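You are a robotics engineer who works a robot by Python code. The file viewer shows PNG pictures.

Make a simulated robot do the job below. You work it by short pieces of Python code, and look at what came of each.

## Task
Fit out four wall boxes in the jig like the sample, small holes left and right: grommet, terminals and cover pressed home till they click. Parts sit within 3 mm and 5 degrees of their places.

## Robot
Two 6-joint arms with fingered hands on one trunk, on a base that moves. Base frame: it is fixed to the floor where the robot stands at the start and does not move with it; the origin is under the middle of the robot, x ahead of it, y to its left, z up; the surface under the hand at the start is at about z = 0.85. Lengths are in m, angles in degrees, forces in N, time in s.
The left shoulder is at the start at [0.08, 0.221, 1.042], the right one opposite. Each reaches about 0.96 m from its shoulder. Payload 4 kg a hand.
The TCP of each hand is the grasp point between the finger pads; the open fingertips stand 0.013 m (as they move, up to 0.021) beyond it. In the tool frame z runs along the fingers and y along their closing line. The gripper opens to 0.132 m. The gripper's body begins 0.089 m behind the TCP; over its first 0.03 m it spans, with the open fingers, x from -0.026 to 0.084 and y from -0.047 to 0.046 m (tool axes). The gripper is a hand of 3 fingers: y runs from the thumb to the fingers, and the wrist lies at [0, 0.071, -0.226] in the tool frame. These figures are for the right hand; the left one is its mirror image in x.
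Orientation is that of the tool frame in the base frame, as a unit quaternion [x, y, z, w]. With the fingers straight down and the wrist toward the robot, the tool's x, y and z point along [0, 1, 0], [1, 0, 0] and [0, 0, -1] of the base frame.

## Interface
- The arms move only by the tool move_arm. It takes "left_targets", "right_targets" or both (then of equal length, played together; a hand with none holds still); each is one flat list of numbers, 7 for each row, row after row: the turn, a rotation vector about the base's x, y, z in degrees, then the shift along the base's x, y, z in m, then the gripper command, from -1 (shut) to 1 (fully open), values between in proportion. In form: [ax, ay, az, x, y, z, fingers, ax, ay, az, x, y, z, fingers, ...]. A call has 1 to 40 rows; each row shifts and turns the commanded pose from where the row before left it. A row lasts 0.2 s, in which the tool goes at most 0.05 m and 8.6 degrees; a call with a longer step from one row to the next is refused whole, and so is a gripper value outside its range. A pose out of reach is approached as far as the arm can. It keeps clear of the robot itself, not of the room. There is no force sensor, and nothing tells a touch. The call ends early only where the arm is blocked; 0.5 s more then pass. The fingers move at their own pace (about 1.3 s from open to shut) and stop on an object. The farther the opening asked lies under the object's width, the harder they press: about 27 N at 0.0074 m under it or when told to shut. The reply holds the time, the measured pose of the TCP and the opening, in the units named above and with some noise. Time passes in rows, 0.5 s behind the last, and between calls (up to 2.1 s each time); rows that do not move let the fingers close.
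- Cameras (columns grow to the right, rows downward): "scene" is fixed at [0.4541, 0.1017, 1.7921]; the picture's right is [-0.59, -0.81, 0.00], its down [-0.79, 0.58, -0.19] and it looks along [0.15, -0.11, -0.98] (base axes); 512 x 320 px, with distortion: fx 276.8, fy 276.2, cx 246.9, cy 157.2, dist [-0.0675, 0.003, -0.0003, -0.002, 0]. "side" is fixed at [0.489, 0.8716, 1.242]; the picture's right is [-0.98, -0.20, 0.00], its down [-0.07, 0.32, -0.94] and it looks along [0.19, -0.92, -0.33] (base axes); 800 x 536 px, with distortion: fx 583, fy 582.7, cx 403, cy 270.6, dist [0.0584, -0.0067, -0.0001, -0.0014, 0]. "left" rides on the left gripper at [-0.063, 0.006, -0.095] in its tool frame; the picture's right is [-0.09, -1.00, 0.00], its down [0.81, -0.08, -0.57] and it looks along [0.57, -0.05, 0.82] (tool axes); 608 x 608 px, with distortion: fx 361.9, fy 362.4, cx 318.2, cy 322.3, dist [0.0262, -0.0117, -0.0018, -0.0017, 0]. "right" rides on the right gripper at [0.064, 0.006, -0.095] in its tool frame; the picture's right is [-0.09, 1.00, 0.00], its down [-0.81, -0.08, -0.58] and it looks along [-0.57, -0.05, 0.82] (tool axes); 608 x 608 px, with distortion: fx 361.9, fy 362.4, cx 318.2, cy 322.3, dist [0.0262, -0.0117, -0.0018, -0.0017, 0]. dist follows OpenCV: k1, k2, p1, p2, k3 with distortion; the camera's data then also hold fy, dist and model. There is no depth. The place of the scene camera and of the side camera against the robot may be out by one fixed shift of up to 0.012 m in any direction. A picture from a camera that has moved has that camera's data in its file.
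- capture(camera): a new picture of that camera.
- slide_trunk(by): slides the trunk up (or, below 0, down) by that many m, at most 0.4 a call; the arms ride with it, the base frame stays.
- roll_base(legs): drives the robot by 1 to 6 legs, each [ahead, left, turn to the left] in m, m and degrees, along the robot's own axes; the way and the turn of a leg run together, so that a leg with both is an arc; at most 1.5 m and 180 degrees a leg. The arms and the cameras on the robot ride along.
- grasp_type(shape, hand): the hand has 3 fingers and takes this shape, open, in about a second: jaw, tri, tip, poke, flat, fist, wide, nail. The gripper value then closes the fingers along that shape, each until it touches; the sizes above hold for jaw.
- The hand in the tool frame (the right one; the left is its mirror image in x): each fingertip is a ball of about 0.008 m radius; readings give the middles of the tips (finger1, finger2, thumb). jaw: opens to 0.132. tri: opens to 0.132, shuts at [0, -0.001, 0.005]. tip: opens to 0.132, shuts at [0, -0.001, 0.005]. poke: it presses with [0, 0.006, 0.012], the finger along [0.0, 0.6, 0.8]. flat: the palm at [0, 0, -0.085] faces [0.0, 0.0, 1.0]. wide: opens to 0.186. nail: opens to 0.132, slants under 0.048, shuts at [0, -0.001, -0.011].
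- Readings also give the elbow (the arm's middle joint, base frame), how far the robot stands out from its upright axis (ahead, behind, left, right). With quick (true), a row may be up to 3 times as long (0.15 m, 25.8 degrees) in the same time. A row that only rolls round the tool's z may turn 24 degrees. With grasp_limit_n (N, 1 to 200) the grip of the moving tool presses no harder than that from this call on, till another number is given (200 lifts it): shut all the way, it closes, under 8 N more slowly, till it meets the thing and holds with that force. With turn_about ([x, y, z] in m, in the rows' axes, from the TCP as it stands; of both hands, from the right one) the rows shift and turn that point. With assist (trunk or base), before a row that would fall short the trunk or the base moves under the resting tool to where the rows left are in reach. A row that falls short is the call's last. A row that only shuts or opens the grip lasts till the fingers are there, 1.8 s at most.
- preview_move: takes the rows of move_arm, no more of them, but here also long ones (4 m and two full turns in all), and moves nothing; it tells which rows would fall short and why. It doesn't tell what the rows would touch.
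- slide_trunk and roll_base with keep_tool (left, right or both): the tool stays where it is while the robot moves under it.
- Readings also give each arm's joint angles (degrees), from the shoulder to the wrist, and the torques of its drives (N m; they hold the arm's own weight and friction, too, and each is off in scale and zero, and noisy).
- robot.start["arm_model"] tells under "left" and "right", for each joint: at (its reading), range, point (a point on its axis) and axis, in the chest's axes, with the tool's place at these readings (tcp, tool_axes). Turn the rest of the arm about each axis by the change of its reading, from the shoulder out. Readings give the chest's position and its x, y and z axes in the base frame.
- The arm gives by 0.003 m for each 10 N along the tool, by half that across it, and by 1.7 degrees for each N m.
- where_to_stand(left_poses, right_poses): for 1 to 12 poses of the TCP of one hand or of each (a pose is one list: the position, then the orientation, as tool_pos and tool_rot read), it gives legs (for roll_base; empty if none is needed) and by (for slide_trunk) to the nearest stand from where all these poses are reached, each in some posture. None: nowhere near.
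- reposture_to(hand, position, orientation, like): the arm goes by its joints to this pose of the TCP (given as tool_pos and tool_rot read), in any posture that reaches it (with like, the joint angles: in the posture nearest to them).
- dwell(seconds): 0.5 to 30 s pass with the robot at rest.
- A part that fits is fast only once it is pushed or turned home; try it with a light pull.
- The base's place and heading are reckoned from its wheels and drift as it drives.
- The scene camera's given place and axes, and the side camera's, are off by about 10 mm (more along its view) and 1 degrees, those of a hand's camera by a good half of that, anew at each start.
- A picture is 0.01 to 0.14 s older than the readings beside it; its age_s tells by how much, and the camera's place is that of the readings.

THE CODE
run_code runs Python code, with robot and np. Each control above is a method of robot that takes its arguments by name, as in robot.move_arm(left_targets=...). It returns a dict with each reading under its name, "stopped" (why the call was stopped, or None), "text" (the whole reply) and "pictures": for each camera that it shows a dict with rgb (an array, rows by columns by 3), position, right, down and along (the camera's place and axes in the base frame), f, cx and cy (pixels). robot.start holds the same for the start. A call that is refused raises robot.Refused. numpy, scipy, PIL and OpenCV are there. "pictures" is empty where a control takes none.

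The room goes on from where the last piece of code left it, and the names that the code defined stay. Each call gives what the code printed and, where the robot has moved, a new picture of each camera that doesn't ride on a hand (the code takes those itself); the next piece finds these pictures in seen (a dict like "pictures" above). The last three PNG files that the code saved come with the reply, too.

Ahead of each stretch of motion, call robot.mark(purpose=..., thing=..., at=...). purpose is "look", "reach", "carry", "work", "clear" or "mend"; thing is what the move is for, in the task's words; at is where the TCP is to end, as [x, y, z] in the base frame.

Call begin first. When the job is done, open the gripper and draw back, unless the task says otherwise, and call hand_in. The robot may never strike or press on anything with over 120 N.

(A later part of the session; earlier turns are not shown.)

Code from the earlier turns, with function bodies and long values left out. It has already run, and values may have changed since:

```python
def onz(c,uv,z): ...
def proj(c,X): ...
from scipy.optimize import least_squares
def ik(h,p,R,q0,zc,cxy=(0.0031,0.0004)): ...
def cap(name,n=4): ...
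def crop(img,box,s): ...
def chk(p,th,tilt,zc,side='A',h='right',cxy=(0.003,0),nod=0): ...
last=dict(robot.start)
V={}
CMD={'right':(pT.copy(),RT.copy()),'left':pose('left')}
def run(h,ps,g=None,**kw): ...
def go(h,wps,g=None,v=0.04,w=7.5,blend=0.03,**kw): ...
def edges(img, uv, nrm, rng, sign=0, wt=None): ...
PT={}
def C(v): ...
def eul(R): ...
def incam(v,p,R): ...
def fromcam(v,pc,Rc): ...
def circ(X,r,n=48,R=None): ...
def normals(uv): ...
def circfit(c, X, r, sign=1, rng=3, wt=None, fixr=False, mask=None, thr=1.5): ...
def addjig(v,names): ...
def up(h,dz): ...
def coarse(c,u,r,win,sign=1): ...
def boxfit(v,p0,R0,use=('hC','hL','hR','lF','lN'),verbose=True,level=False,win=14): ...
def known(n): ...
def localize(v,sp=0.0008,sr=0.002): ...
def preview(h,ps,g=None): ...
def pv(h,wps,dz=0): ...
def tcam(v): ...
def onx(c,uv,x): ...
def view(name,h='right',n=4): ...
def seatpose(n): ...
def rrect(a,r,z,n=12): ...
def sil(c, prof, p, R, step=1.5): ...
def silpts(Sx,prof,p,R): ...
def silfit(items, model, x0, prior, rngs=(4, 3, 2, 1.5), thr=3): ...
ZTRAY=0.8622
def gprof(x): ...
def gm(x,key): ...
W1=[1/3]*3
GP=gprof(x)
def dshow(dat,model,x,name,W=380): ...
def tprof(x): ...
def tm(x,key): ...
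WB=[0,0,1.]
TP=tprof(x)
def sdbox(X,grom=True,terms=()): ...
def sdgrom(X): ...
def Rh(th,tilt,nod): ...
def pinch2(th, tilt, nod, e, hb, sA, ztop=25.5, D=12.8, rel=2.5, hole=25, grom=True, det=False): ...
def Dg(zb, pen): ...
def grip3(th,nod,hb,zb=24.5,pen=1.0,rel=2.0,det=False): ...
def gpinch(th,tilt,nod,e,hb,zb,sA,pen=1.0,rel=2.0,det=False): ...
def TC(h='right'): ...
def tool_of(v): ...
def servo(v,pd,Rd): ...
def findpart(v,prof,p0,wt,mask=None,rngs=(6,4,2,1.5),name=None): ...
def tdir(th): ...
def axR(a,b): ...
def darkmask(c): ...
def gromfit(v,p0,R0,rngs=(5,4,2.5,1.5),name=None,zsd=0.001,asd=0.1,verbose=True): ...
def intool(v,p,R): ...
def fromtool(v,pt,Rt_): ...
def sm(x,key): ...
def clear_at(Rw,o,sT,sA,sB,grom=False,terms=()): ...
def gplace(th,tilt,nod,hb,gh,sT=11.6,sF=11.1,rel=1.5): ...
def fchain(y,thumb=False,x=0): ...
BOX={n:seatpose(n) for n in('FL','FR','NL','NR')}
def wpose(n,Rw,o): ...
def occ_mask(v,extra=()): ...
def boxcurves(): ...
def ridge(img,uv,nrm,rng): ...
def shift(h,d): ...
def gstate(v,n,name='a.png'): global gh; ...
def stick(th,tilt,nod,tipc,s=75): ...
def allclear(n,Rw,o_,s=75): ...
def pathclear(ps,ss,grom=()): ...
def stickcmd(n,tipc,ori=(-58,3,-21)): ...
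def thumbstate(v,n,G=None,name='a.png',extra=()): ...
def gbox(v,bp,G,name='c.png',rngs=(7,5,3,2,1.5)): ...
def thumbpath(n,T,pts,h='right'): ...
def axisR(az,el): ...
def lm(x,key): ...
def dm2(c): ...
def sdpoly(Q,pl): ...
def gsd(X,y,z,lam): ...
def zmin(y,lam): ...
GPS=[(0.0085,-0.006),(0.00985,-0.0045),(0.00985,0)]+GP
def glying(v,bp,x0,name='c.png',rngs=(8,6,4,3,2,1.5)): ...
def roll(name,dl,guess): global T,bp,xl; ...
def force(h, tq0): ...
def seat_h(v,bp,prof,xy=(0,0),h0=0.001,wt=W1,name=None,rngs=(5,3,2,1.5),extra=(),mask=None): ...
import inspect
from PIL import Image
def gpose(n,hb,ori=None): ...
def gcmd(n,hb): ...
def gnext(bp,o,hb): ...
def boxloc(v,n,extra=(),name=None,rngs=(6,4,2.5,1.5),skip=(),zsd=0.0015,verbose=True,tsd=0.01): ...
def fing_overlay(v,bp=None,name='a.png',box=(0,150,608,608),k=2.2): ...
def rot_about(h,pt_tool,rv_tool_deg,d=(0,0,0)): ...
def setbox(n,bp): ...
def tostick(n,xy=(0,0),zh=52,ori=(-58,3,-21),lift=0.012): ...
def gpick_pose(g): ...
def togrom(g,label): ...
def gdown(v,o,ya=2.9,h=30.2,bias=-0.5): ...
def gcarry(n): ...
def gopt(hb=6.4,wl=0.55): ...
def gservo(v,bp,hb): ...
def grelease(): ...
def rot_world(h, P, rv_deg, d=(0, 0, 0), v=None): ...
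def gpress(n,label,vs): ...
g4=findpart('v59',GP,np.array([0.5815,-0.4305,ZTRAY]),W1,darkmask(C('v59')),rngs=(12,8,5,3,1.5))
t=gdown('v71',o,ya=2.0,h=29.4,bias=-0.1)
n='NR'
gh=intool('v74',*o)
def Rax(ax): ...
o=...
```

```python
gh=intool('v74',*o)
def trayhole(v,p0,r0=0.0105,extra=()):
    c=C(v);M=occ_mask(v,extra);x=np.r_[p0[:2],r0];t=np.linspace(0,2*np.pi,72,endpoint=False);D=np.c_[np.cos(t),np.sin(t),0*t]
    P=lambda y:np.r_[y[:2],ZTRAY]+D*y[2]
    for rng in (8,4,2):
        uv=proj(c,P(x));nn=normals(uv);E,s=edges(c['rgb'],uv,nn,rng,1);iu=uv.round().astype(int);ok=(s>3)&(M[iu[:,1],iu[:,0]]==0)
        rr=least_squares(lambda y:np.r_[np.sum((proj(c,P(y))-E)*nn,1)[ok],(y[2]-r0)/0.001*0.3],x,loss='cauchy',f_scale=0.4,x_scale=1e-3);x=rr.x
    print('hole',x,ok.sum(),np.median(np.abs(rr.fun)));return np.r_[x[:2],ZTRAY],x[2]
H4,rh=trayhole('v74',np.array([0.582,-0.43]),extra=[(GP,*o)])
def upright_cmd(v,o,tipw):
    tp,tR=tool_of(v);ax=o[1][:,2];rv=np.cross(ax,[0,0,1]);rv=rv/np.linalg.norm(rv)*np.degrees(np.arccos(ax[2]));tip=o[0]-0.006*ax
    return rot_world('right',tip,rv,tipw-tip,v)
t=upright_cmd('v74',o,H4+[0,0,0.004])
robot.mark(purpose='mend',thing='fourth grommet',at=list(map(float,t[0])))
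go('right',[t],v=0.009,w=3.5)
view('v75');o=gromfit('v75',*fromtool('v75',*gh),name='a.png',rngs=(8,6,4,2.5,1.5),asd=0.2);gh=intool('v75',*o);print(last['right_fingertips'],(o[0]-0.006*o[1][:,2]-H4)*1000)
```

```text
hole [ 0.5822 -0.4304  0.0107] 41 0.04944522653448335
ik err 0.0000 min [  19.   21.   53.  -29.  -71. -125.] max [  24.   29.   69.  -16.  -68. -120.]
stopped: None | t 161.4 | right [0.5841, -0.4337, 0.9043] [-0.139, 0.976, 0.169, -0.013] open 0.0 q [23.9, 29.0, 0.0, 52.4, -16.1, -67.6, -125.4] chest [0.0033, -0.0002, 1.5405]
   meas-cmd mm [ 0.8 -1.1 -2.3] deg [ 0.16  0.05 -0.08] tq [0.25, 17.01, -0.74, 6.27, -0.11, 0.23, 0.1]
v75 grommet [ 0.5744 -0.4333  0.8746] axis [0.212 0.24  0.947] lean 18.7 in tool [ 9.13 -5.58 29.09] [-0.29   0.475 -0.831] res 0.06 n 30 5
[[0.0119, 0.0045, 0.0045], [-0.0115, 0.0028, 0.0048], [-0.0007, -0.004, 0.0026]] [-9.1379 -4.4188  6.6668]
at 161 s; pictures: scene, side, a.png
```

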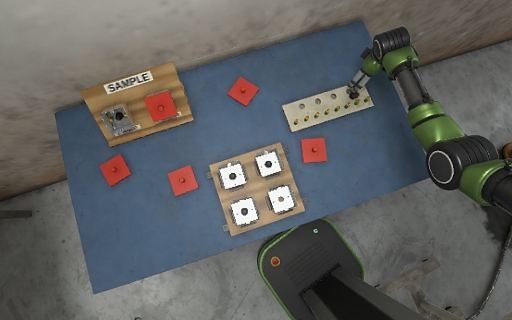

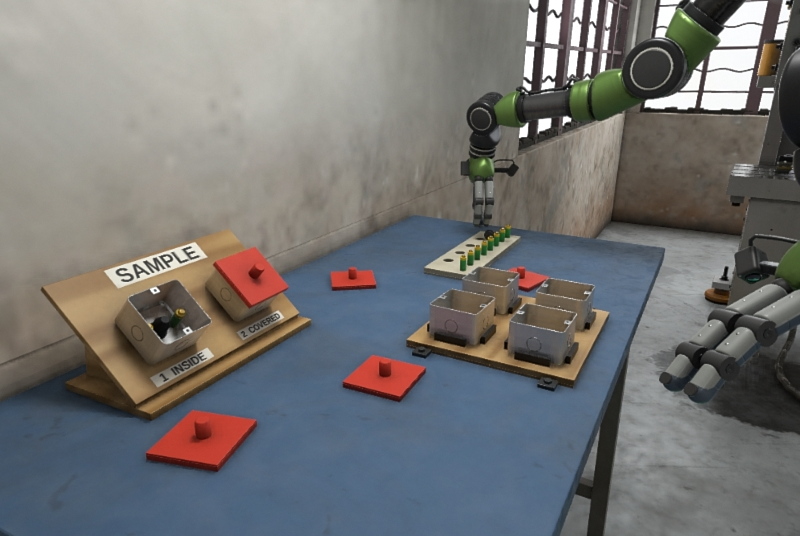

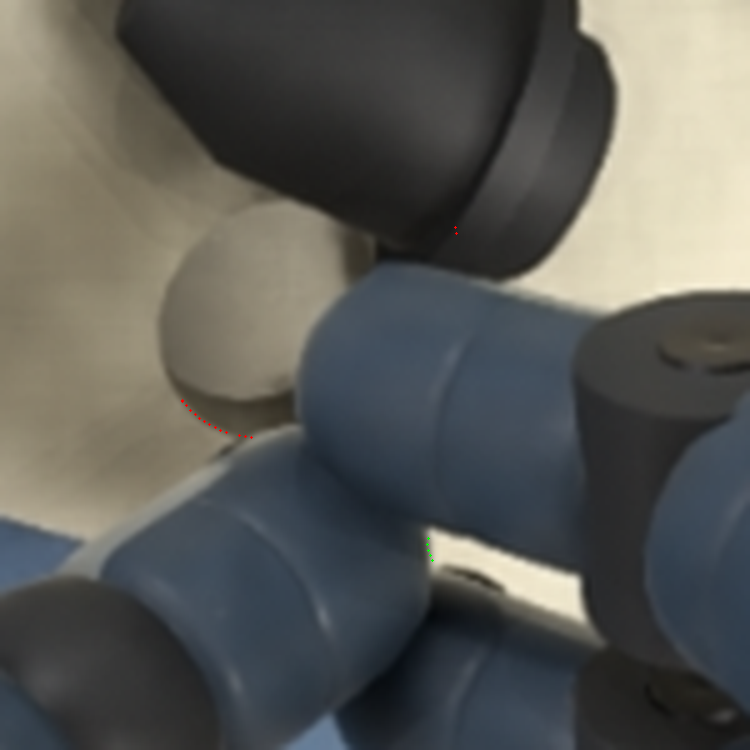

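```python
view('v76')
Image.fromarray(V['v76']['rgb'].astype(np.uint8)).resize((1216,1216),Image.LANCZOS).save('a.png')
crop(seen['side']['rgb'],(410,190,550,290),7).save('b.png')
print(GP,GPS)
```

```text
[(np.float64(0.012433687345797563), 0), (np.float64(0.012433687345797563), np.float64(0.0024691065064026876)), (np.float64(0.00988100296887164), np.float64(0.0025691065064026874)), (np.float64(0.00988100296887164), np.float64(0.017689281790839784)), (np.float64(0.004944105490106531), np.float64(0.02769591957001945))] [(0.0085, -0.006), (0.00985, -0.0045), (0.00985, 0), (np.float64(0.012433687345797563), 0), (np.float64(0.012433687345797563), np.float64(0.0024691065064026876)), (np.float64(0.00988100296887164), np.float64(0.0025691065064026874)), (np.float64(0.00988100296887164), np.float64(0.017689281790839784)), (np.float64(0.004944105490106531), np.float64(0.02769591957001945))]
at 161 s; pictures: a.png, b.png
```

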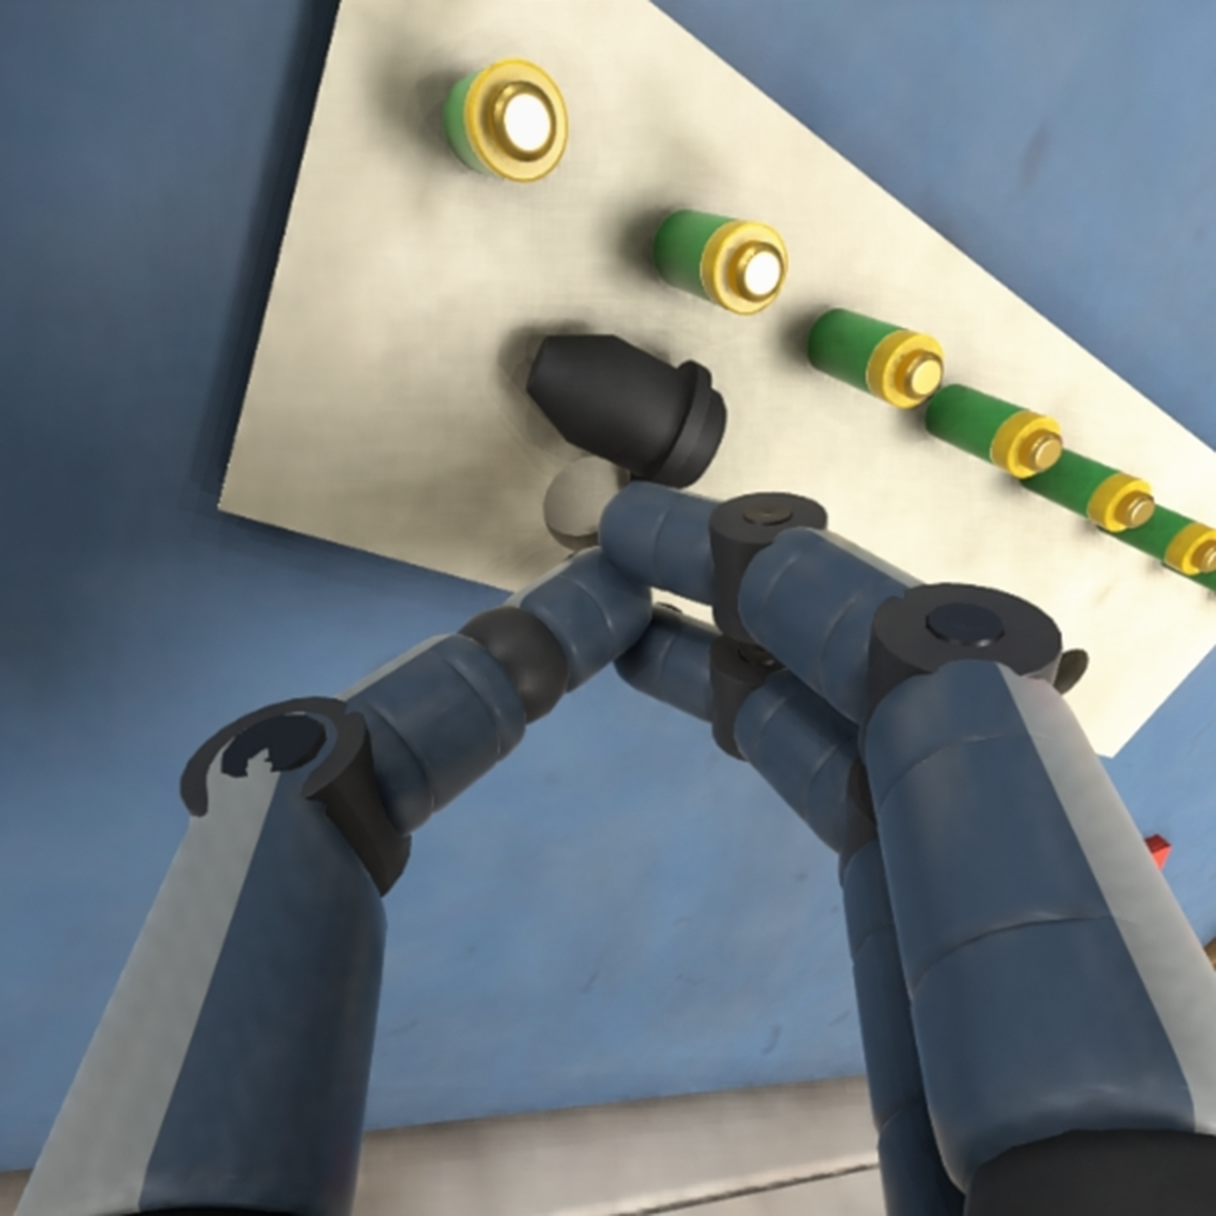

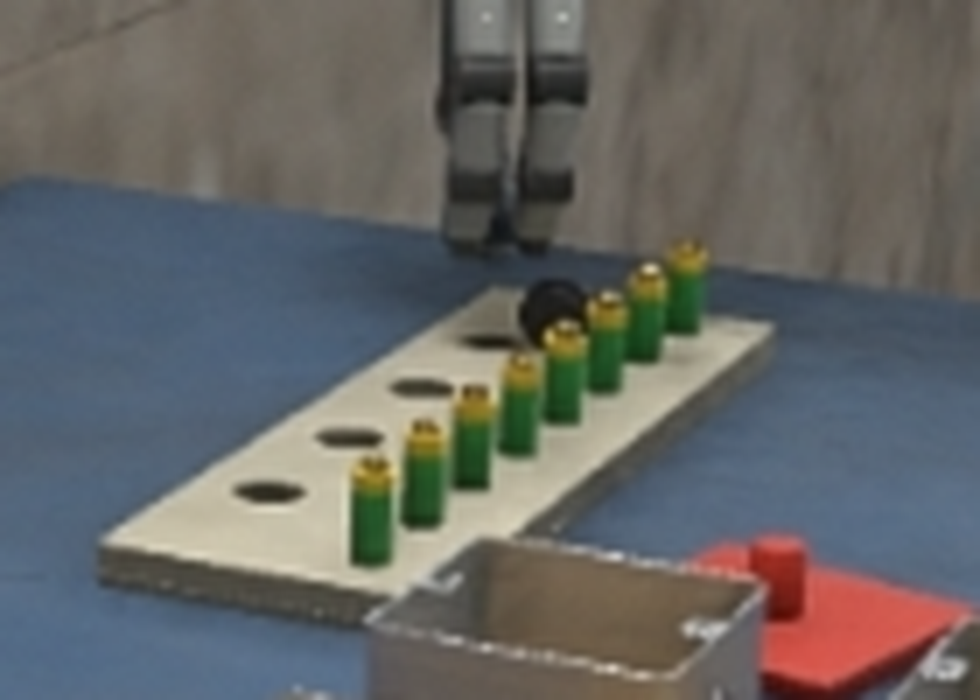

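```python
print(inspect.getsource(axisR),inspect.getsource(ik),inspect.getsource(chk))
print([ (j['range']) for j in robot.start['arm_model']['right']['joints']] if 'joints' in robot.start['arm_model']['right'] else robot.start['arm_model']['right'])
c=C('v76');pf=onz(c,np.array([[345,211.]]),ZTRAY+0.0124)[0] if True else None
print(pf)
x=glying('v76',(np.array([pf[0],pf[1],ZTRAY]),np.eye(3)),np.array([0,0,0.0124,np.radians(-95),np.radians(-9)]),name='a.png',rngs=(12,8,6,4,3,2,1.5))
GL=(np.array([pf[0],pf[1],ZTRAY])+x[:3],axisR(x[3],x[4]));print(GL)
print(PT,TP)
for k in ('t6','t7','t8'):
    PT[k]=findpart('v76',TP,PT[k],WB,rngs=(12,8,6,4,2,1.5))
```

```text
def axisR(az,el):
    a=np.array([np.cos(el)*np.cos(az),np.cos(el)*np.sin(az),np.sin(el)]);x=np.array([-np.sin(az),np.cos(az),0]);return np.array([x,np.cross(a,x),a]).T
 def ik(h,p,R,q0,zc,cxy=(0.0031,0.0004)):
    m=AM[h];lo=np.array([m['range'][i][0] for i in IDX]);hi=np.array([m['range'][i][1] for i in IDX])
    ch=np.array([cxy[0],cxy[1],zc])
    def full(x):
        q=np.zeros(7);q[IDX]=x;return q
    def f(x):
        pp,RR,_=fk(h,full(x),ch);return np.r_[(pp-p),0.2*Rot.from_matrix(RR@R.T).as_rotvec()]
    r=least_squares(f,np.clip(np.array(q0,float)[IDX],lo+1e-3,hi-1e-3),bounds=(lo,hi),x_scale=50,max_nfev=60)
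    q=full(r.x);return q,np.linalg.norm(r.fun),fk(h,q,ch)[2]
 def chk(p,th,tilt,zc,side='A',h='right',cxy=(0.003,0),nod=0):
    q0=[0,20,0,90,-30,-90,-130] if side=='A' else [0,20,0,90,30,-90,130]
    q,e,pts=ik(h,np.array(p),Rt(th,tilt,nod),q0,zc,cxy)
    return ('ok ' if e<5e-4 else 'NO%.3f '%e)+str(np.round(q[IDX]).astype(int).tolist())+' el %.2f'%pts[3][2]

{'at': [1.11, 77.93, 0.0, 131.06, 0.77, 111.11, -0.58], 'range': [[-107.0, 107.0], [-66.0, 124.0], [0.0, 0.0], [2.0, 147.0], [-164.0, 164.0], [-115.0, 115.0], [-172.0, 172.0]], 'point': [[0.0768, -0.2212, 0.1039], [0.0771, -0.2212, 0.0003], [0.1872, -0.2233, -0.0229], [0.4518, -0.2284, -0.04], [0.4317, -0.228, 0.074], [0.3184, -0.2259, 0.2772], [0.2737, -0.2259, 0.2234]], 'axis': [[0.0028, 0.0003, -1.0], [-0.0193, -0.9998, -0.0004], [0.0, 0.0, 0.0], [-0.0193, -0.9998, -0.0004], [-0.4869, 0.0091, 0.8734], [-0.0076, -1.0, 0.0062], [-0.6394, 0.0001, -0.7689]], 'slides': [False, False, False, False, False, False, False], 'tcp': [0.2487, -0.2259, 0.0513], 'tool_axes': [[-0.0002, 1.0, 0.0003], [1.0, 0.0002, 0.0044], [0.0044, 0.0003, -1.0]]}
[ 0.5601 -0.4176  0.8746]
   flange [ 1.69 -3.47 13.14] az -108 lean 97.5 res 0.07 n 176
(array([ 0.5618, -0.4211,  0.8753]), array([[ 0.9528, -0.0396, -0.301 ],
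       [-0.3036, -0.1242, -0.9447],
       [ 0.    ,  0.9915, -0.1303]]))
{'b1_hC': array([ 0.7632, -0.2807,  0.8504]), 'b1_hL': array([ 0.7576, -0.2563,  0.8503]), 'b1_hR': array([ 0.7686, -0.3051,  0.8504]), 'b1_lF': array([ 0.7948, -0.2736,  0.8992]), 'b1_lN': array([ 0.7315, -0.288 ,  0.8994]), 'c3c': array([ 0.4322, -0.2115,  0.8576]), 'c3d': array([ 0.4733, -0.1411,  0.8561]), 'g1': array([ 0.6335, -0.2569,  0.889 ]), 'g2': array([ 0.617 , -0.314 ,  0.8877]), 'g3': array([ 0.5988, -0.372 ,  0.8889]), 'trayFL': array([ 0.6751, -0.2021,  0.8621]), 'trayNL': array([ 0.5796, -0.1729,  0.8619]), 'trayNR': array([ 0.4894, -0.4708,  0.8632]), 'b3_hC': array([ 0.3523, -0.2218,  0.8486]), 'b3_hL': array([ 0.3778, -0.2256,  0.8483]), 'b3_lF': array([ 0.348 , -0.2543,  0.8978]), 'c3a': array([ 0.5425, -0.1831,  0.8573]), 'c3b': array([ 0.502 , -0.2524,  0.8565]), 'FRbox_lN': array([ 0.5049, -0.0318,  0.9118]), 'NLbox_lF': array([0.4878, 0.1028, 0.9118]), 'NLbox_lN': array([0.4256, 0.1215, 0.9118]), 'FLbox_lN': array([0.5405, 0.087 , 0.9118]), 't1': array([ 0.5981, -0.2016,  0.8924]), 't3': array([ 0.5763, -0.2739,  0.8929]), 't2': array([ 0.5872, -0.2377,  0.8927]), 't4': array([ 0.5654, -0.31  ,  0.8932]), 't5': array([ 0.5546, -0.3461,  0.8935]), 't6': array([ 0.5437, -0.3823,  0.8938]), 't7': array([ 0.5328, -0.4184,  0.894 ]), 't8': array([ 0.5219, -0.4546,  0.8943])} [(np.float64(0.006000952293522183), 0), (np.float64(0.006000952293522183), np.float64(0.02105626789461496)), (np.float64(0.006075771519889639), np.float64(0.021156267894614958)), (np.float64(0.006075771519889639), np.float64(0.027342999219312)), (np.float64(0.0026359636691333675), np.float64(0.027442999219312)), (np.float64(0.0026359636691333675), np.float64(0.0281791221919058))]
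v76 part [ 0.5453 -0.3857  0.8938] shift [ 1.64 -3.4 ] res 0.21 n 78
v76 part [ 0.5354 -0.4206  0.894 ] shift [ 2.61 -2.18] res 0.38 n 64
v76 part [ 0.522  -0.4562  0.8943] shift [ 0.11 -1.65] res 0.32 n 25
at 161 s; pictures: a.png
```

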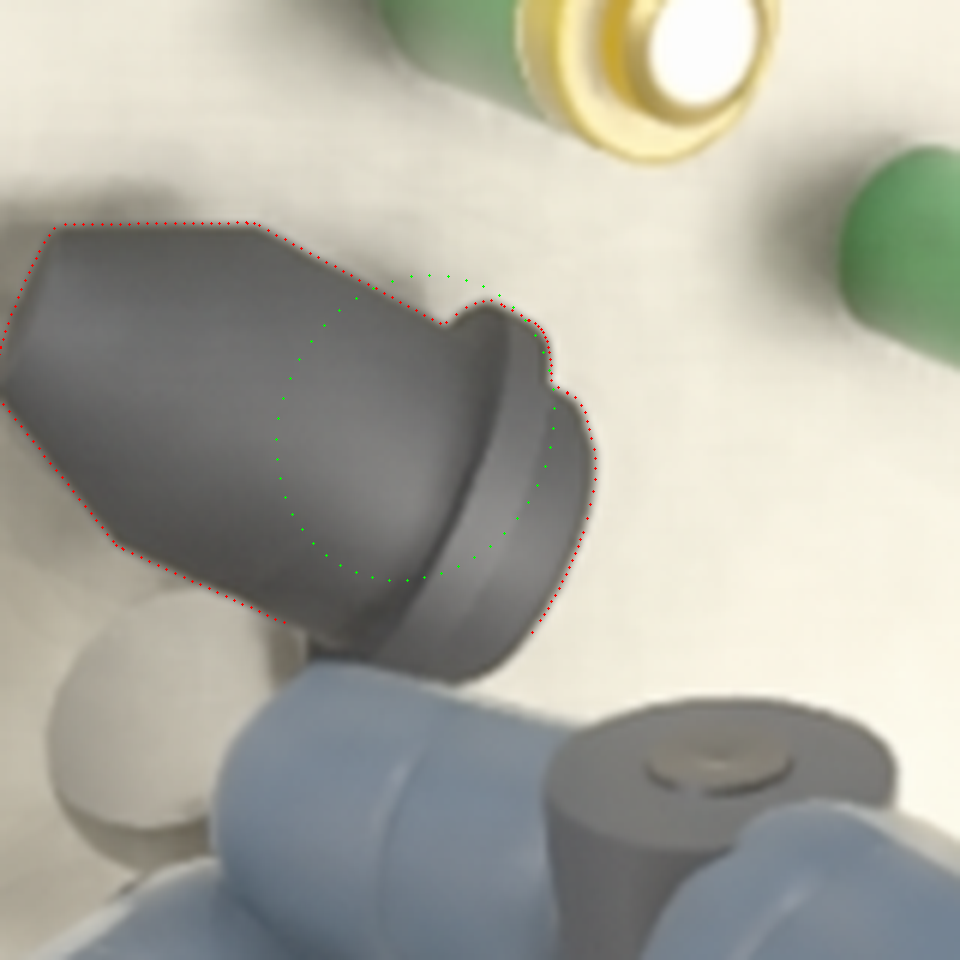

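```python
t1_,t3_=PT['t1'].copy(),PT['t3'].copy()
TB={}
for i in range(8):
    p=t1_+(t3_-t1_)*i/2;p[2]=ZTRAY;TB['t%d'%(i+1)]=p;PT['t%d'%(i+1)]=np.r_[p[:2],0.8927]
for k in ('t5','t6','t7','t8'):
    TB[k]=findpart('v76',TP,TB[k],WB,rngs=(12,8,6,4,2,1.5))
c=V['v53']['rgb']
a=crop(255*(np.clip(c,0,255)/255)**0.75,(60,230,340,470),4.5);a.save('a.png')
b=crop(255*(np.clip(c,0,255)/255)**0.75,(300,210,580,450),4.5);b.save('b.png')
```

```text
v76 part [ 0.5549 -0.3473  0.8622] shift [ 0.38 -1.12] res 0.19 n 118
v76 part [ 0.5439 -0.3838  0.8622] shift [ 0.25 -1.49] res 0.26 n 127
v76 part [ 0.5329 -0.4202  0.8622] shift [ 0.08 -1.76] res 0.37 n 147
v76 part [ 0.5219 -0.4566  0.8622] shift [-0.02 -1.97] res 0.26 n 184
at 161 s; pictures: a.png, b.png
```

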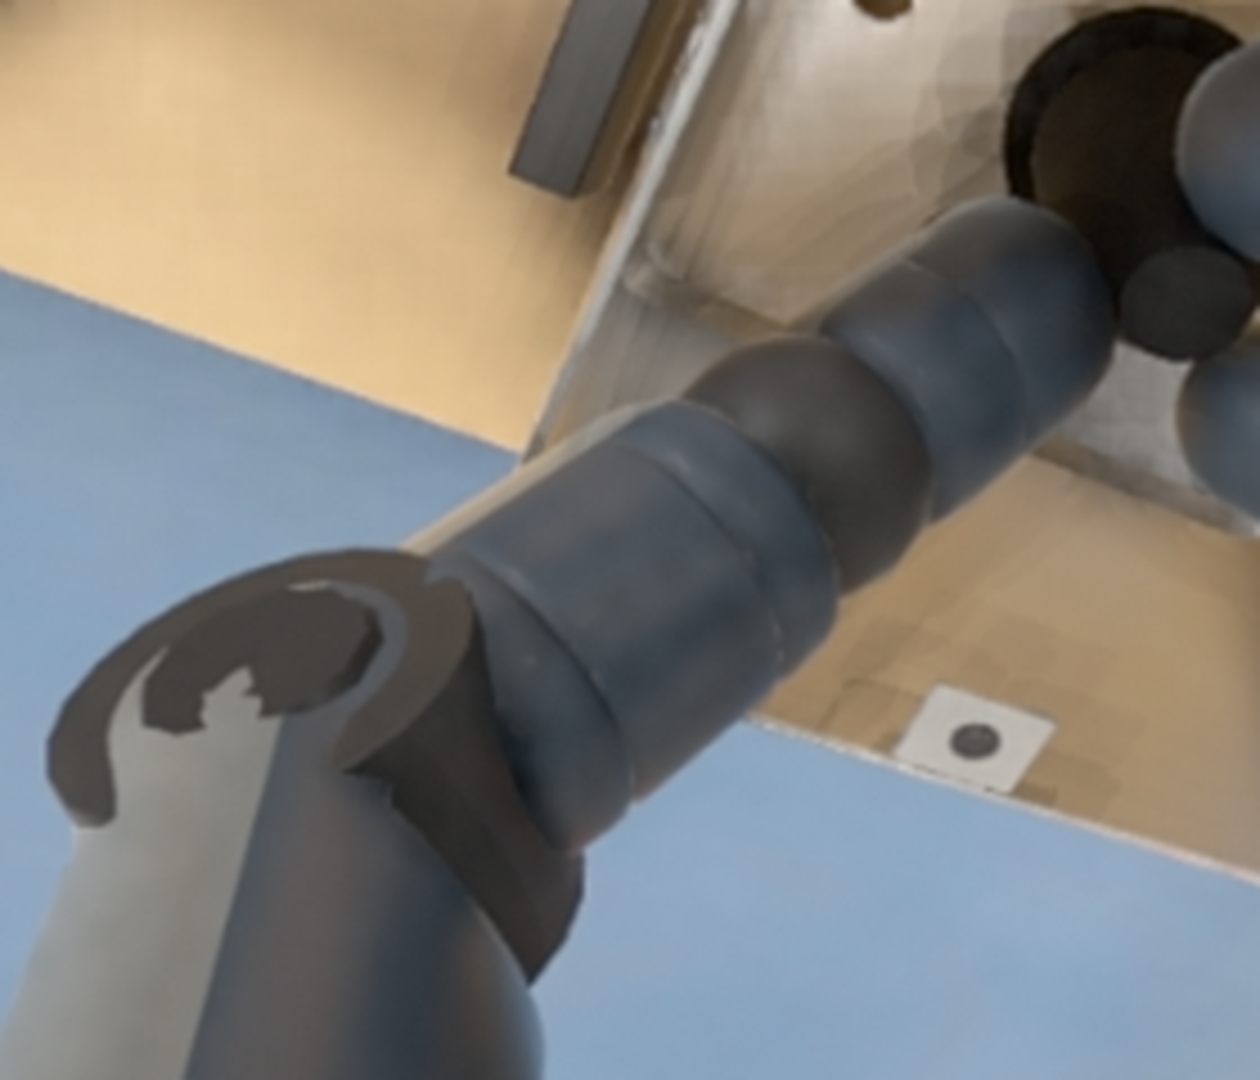

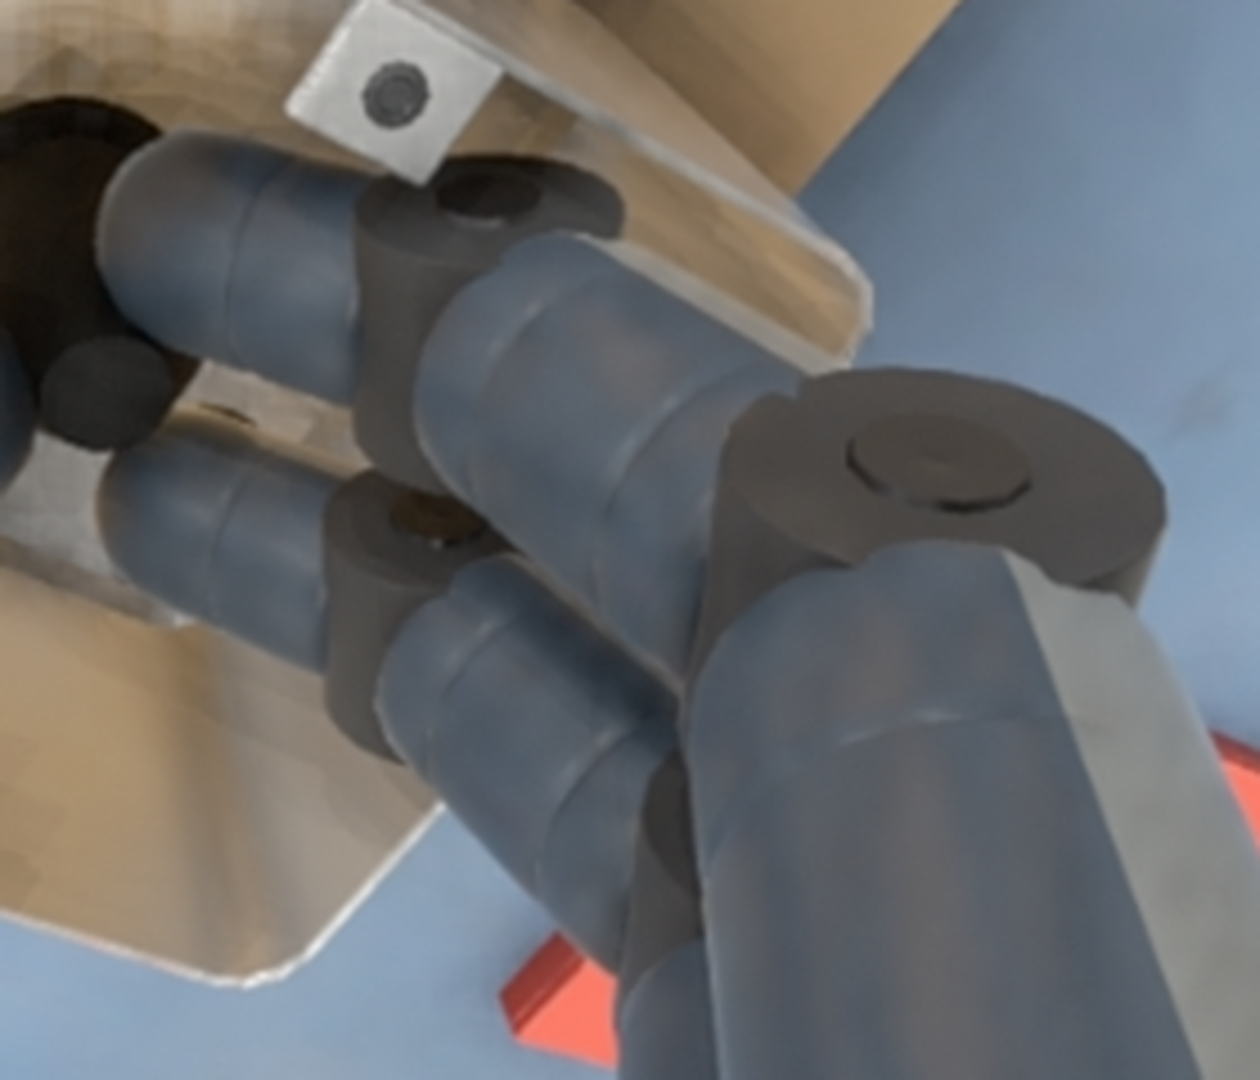

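```python
tc=TC('right')
def rays(c,uv):
    uv=np.asarray(uv,float).reshape(-1,2);P=onz(c,uv,c['position'][2]+(0.05 if c['along'][2]>0 else -0.05));D=P-c['position'];return D/np.linalg.norm(D,axis=1,keepdims=True)
ca=lambda P:np.array([60,230])+(np.array(P,float)+.5)/4.5-.5
cb_=lambda P:np.array([300,210])+(np.array(P,float)+.5)/4.5-.5
O=tc['position']*1000;print(O)
def dpt(D,P): return np.linalg.norm(np.cross(P-O,D),axis=1)
def dln(D,P,Q):
    N=np.cross(D,Q-P);N/=np.linalg.norm(N,axis=1,keepdims=True);return np.abs(N@(P-O))
def ballfit(D,x,p0,r0=8,fixr=False):
    rr=least_squares(lambda y:np.r_[dpt(D,np.r_[x,y[:2]])-y[2],(y[2]-r0)*(10 if fixr else 0.01)],np.r_[p0,r0]);return rr.x.round(2),rr.fun.round(2)
print('T tip',ballfit(rays(tc,ca([(1000,197),(1060,220),(1100,265),(1114,320),(1095,380)])),0,[-12,4]))
print('T dip',ballfit(rays(tc,ca([(690,398),(740,350),(800,336),(920,535),(885,575),(843,593)])),0,[-22,-12],9))
print('A tip',ballfit(rays(tc,cb_([(98,240),(120,170),(180,130),(130,315),(180,350)])),12,[11,5]))
print('B tip',ballfit(rays(tc,cb_([(98,510),(115,455),(130,580),(165,605)])),-12,[9,5],8,True))
def onx(D,x): return (O+D*((x-O[0])/D[:,:1]))[:,1:].round(2)
for w in (9,10,11):
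    print(w,'A dip',onx(rays(tc,cb_([(490,197)])),12+w),'B dip',onx(rays(tc,cb_([(440,520)])),-12+w),'A pip',onx(rays(tc,cb_([(940,462)])),12+w+1),'T pip',onx(rays(tc,ca([(262,660)])),w+1),'dip face',onx(rays(tc,cb_([(357,215),(625,215)])),12+w-0.7).tolist())
def linefit(Di,Do,x,zs,y0):
    f=lambda y:np.r_[dln(Di,np.r_[x,y[0],zs[0]],np.r_[x,y[1],zs[1]])-y[2],dln(Do,np.r_[x,y[0],zs[0]],np.r_[x,y[1],zs[1]])-y[2]]
    rr=least_squares(f,np.r_[y0,9]);return rr.x.round(2),rr.fun.round(2)
print('T distal',linefit(rays(tc,ca([(1030,447),(935,520)])),rays(tc,ca([(900,255),(825,318)])),0,(4,-13),(-12,-22)))
print('T middle',linefit(rays(tc,ca([(780,680),(635,800)])),rays(tc,ca([(620,408),(520,465),(415,548)])),0,(-13,-42),(-22,-42)))
print('A distal',linefit(rays(tc,cb_([(230,370),(350,405)])),rays(tc,cb_([(290,152),(365,175)])),12,(5,-14),(11,26)))
print('A middle',linefit(rays(tc,cb_([(480,515),(600,620)])),rays(tc,cb_([(600,243),(835,365)])),12,(-14,-44),(26,39)))
for r in (9,9.5,10):
    D=rays(tc,cb_([(430,785),(535,905)]));rr=least_squares(lambda y:dln(D,np.r_[-12,y[0],-14],np.r_[-12,y[1],-44])-r,[26,39]);print('B middle',r,rr.x.round(2))
```

```text
[  63.442     7.6954 -101.2314]
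T tip (array([-12.24,   4.58,   9.1 ]), array([ 0.05, -0.08, -0.01,  0.1 , -0.05,  0.01]))
T dip (array([-23.27, -13.02,   8.89]), array([-0.03,  0.08, -0.05, -0.03,  0.09, -0.06, -0.  ]))
A tip (array([10.98,  4.55,  7.96]), array([ 0.04,  0.1 , -0.07, -0.17,  0.11, -0.  ]))
B tip (array([8.9 , 5.55, 8.  ]), array([ 0.06, -0.  , -0.13,  0.09,  0.  ]))
9 A dip [[ 27.08 -11.41]] B dip [[ 25.07 -10.49]] A pip [[ 39.76 -43.07]] T pip [[-43.88 -40.33]] dip face [[19.34, -10.84], [34.37, -13.85]]
10 A dip [[ 26.63 -13.52]] B dip [[ 24.81 -11.85]] A pip [[ 38.99 -44.47]] T pip [[-42.92 -41.47]] dip face [[19.07, -12.94], [33.75, -15.88]]
11 A dip [[ 26.17 -15.64]] B dip [[ 24.55 -13.22]] A pip [[ 38.21 -45.88]] T pip [[-41.95 -42.61]] dip face [[18.8, -15.03], [33.13, -17.9]]
T distal (array([-11.21, -22.6 ,   8.16]), array([ 0.23, -0.23,  0.34, -0.34]))
T middle (array([-23.85, -43.23,   9.86]), array([ 0.13, -0.14, -0.06,  0.37, -0.31]))
A distal (array([ 8.36, 31.63,  7.46]), array([ 0.1, -0.1,  0.2, -0.2]))
A middle (array([27.49, 41.78,  8.52]), array([-0.16,  0.16, -0.13,  0.13]))
B middle 9 [27.9  40.85]
B middle 9.5 [28.52 41.48]
B middle 10 [29.15 42.1 ]
at 161 s; pictures: none, as the robot has not moved
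```

```python
def fch2(s,thumb,x):
    if thumb:
        t=[s,4.3];d=[s+np.interp(s,[12,21.5,43,75],[11.2,10.9,6,-5]),np.interp(s,[12,21.5,43,75],[-13,-13.4,-15.5,-16])];p=[np.interp(s,[3,12.3,21.5,43,75],[38.5,43,49,57,56]),np.interp(s,[12,21.5,43],[-41.7,-43.7,-48])];r=(9,9,9.9)
    else:
        t=[s,4.9];d=[s+np.interp(s,[3,11,21.5,43,64,74],[17,16,14.5,9.4,0,-7]),np.interp(s,[3,11,21.5,43,64],[-11.5,-13,-15,-18.2,-21])];p=[np.interp(s,[3,11,21.5,43,74],[36.5,40.3,47,55,56]),np.interp(s,[11,21.5,43],[-44.3,-45,-48.6])];r=(8,8.3,8.9)
    Q=np.r_[np.linspace(t,d,9),np.linspace(d,p,13),np.linspace(p,[28,-92],5)[1:]];rr=np.r_[np.linspace(r[0],r[1],9),[r[2]]*13,[11]*4]
    return np.c_[0*Q[:,0]+x,Q[:,0]*(-1 if thumb else 1),Q[:,1]],rr
def clear2(Rw,o,sT,sA,sB,grom=False,terms=()):
    out=[]
    for s,t,x in((sT,True,0),(sA,False,12),(sB,False,-12)):
        Q,r=fch2(s,t,x);out.append((sdbox(o+Q@Rw.T,grom,terms)-r).min())
    return np.array(out)
def tipsfit(v):
    return np.abs(np.array(V[v]['read']['right_fingertips'])[:,1]*1000)
BOXS=dict(BOX)
for v,n_ in (('v49','FL'),('v50','FL'),('v53','FL'),('v54','FL'),('v64','NL'),('v65','NL'),('v66','NL')):
    bp=boxloc(v,n_,[(GP,*fromtool(v,np.array([1,0,30.])/1000,Rax([0,0.1,-1])))],verbose=False,rngs=(8,6,4,2.5,1.5));tp,tR=tool_of(v);ft=tipsfit(v)
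    print(v,ft,(bp[1].T@(tp-bp[0])*1000).round(1),clear2(bp[1].T@tR,bp[1].T@(tp-bp[0])*1000,ft[2],ft[0],ft[1]).round(1))
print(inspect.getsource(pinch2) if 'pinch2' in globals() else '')
```

```text
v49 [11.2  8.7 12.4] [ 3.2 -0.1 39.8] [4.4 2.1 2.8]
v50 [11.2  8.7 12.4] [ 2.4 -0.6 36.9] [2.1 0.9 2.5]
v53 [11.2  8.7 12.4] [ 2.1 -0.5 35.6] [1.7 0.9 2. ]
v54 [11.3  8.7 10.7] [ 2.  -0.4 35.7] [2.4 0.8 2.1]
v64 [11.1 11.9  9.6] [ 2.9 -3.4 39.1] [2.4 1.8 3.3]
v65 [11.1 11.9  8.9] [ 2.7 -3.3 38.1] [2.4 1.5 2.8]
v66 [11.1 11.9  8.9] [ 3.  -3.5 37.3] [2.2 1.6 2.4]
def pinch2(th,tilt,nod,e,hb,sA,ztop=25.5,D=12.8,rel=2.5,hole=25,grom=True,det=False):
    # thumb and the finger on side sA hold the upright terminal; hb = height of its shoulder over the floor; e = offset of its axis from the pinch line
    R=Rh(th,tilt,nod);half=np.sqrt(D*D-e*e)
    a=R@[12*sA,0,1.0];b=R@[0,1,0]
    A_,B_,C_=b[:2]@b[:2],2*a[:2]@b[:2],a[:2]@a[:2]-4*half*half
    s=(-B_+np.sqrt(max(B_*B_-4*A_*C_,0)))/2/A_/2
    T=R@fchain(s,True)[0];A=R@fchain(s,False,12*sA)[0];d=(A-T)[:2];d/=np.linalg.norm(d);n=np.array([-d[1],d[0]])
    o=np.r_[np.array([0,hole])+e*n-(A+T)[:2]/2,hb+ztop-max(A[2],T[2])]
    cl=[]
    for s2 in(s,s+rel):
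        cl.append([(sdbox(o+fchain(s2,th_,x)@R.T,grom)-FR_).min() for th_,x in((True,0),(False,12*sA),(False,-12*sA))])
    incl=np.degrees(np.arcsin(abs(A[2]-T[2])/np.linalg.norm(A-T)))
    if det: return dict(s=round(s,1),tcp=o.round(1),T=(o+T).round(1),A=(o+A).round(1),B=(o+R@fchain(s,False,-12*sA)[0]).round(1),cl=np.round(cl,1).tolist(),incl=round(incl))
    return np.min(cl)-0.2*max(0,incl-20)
at 161 s; pictures: none, as the robot has not moved
```

```python
from scipy.optimize import differential_evolution as DE
def sdb3(X,mw=2.2,ml=0.8,grom=True,terms=()):
    q=np.abs(X[:,:2])-32.0;d2=np.linalg.norm(np.maximum(q,0),axis=1)+np.minimum(q.max(1),0)-5.0
    w=np.abs(d2)-0.5;dz=X[:,2]-49;d=np.where(dz>0,np.hypot(np.maximum(w,0),dz),w)-mw
    q=np.c_[np.abs(np.abs(X[:,0])-32)-4.5,np.abs(X[:,1])-5,np.abs(X[:,2]-48.3)-0.7]
    d=np.minimum(d,np.linalg.norm(np.maximum(q,0),axis=1)+np.minimum(q.max(1),0)-ml)
    if grom: d=np.minimum(d,sdgrom(X-[0,0,1.3]))
    for ty in terms:
        q=np.c_[np.hypot(X[:,0],X[:,1]-ty)-6,X[:,2]-31.7];d=np.minimum(d,np.linalg.norm(np.maximum(q,0),axis=1)+np.minimum(q.max(1),0))
    return d
def clear3(Rw,o,sT,sA,sB,**kw):
    out=[]
    for s,t,x in((sT,True,0),(sA,False,12),(sB,False,-12)):
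        Q,r=fch2(s,t,x);out.append((sdb3(o+Q@Rw.T,**kw)-r).min())
    return np.array(out)
def pinch3(th,tilt,nod,e,zb,side,rp=6.07,hole=25,rel=0.0,sfree=4,det=False,dx=0,**kw):
    # zb: mean height of the two balls; rp: radius that is pinched
    R=Rh(th,tilt,nod);dT=np.sqrt((rp+8.7)**2-e*e);dA=np.sqrt((rp+7.7)**2-e*e)
    a=R@[12*side,0,0.6];b=R@[0,1,0]
    A_,B_,C_=b[:2]@b[:2],2*a[:2]@b[:2],a[:2]@a[:2]-(dT+dA)**2
    S=(-B_+np.sqrt(max(B_*B_-4*A_*C_,0)))/2/A_;sT=S/2+0.5;sA=S/2-0.5
    T=R@[0,-sT,4.3];A=R@[12*side,sA,4.9];d=(A-T)[:2];d/=np.linalg.norm(d);nn=np.array([-d[1],d[0]])
    o=np.r_[np.array([dx,hole])+e*nn-(T[:2]+d*dT),zb-(A[2]+T[2])/2]
    cl=[clear3(R,o,sT+k,*((sA+k,sfree if k==0 else sA+k)[::side]),**kw) for k in ((0,rel) if rel else (0,))]
    dz=A[2]-T[2]
    if det: return dict(sT=round(sT,1),sA=round(sA,1),tcp=o.round(1),T=(o+T).round(1),A=(o+A).round(1),free=(o+R@[-12*side,sfree,4.9]).round(1),cl=np.round(cl,1).tolist(),dz=round(dz,1),line=round(np.degrees(np.arctan2(d[1],d[0]))))
    return np.min(cl),dz
def deepest(side,thr,rp=6.07,dzmax=2,hole=25,rel=0,seed=0,**kw):
    def f(x):
        c,dz=pinch3(x[0],x[1],x[2],0,x[3],side,rp,hole,rel,**kw);return x[3]+6*max(0,-c)+6*max(0,abs(dz)-dzmax)
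    r=DE(f,[thr,(-45,45),(-30,30),(24,48)],seed=seed,maxiter=50,popsize=12,tol=1e-3,polish=False)
    print('side',side,'rp',rp,'hole',hole,r.x.round(1),pinch3(*r.x[:3],0,r.x[3],side,rp,hole,rel,det=True,**kw));return r.x
import time;t0=time.time()
for side in (1,-1):
    for hole in (25,-25):
        deepest(side,(-60,60),hole=hole);print(time.time()-t0)
```

```text
side 1 rp 6.07 hole 25 [-17.   -0.8  -0.9  29.3] {'sT': np.float64(13.4), 'sA': np.float64(12.4), 'tcp': array([ 1.8, 30.9, 34. ]), 'T': array([14.6, 27. , 29.5]), 'A': array([-13.6,  23.1,  29.1]), 'free': array([ 1.5, 43.6, 29.3]), 'cl': [[-4.1, -4.1, -4.1]], 'dz': np.float64(-0.4), 'line': -172}
3.9594857692718506
side 1 rp 6.07 hole -25 [-19.5   4.    0.2  38.3] {'sT': np.float64(13.4), 'sA': np.float64(12.4), 'tcp': array([  2.1, -18.8,  42.5]), 'T': array([ 14.7, -23.6,  38.3]), 'A': array([-13.7, -26.3,  38.4]), 'free': array([ 2.2, -6.5, 36.8]), 'cl': [[0.0, 0.0, 0.0]], 'dz': np.float64(0.1), 'line': -175}
9.059111833572388
side -1 rp 6.07 hole 25 [19.6 -4.   0.2 38.4] {'sT': np.float64(13.4), 'sA': np.float64(12.4), 'tcp': array([ 2.1, 18.8, 42.5]), 'T': array([14.7, 23.6, 38.3]), 'A': array([-13.7,  26.3,  38.4]), 'free': array([ 2.3,  6.5, 36.8]), 'cl': [[0.0, 0.0, 0.0]], 'dz': np.float64(0.1), 'line': 175}
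15.338046550750732
side -1 rp 6.07 hole -25 [ 28.2  39.7 -17.8  46.8] {'sT': np.float64(13.5), 'sA': np.float64(12.5), 'tcp': array([  2.1, -26.1,  54.1]), 'T': array([ 14.8, -25.3,  47.8]), 'A': array([-13.8, -24.7,  45.8]), 'free': array([  2.9, -38.7,  59.1]), 'cl': [[0.0, -0.0, 1.6]], 'dz': np.float64(-2.0), 'line': 179}
22.234201669692993
at 161 s; pictures: none, as the robot has not moved
```

```python
c=C('v76');ims=[]
for k in ('t8','t7','t6','t5'):
    m=proj(c,TB[k]+[0,0,0.02])[0].astype(int);ims.append(np.array(crop(c['rgb'],np.r_[m-42,m+42],8)))
Image.fromarray(np.vstack([np.hstack(ims[:2]),np.hstack(ims[2:])])).save('a.png')
S_=cap('side',12);m=np.array([168,325]);crop(S_['rgb'],np.r_[m-36,m+36],14).save('b.png')
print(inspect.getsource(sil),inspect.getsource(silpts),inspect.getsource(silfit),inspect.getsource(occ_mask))
```

```text
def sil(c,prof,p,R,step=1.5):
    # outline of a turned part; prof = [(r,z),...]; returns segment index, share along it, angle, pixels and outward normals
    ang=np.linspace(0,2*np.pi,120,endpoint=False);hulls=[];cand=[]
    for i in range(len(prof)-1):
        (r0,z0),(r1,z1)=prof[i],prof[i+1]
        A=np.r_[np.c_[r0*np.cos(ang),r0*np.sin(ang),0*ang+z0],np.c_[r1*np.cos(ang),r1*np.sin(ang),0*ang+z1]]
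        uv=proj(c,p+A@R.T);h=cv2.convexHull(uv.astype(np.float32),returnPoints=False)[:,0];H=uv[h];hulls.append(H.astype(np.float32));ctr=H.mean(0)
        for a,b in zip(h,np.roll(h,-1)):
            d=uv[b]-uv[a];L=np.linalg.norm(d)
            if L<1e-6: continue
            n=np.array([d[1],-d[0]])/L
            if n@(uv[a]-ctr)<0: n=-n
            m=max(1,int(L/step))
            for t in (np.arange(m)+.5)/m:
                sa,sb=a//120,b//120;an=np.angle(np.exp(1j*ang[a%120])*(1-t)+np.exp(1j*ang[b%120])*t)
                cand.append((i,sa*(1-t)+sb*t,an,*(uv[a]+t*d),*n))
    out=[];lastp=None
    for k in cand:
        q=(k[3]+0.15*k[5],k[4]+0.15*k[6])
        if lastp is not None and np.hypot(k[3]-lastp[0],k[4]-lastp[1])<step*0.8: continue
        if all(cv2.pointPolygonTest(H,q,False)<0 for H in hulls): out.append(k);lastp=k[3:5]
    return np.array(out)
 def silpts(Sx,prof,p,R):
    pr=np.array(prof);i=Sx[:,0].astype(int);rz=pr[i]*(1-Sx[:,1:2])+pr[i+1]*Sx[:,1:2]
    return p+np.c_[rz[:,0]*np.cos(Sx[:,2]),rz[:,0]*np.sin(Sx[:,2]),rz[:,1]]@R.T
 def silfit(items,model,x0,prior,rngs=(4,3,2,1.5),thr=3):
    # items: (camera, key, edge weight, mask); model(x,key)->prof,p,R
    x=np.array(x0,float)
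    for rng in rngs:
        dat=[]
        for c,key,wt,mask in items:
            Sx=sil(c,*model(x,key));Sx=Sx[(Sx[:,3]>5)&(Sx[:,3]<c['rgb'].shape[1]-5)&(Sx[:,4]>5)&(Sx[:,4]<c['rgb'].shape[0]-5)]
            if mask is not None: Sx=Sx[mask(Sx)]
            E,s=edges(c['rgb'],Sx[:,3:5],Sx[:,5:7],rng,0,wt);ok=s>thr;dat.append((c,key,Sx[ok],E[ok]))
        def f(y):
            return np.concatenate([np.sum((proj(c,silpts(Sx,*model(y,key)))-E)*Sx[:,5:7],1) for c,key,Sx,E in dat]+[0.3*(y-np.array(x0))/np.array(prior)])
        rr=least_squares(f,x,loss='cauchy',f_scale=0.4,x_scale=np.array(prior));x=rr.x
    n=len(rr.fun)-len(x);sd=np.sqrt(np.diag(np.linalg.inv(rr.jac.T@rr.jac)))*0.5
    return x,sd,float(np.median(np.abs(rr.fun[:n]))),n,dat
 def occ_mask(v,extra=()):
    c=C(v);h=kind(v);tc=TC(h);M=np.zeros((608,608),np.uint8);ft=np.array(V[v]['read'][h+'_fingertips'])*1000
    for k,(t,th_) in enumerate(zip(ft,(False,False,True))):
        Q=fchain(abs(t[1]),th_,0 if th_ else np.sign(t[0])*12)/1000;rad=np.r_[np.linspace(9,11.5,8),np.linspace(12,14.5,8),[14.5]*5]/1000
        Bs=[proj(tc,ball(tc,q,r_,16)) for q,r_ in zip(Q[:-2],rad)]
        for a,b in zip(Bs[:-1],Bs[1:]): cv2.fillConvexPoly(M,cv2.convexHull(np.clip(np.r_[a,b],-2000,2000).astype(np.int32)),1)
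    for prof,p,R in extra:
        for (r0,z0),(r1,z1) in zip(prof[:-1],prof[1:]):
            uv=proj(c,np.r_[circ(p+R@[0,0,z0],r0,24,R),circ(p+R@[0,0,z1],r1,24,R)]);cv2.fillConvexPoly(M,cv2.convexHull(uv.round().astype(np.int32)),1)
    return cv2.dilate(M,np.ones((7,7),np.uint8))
at 161 s; pictures: a.png, b.png
```

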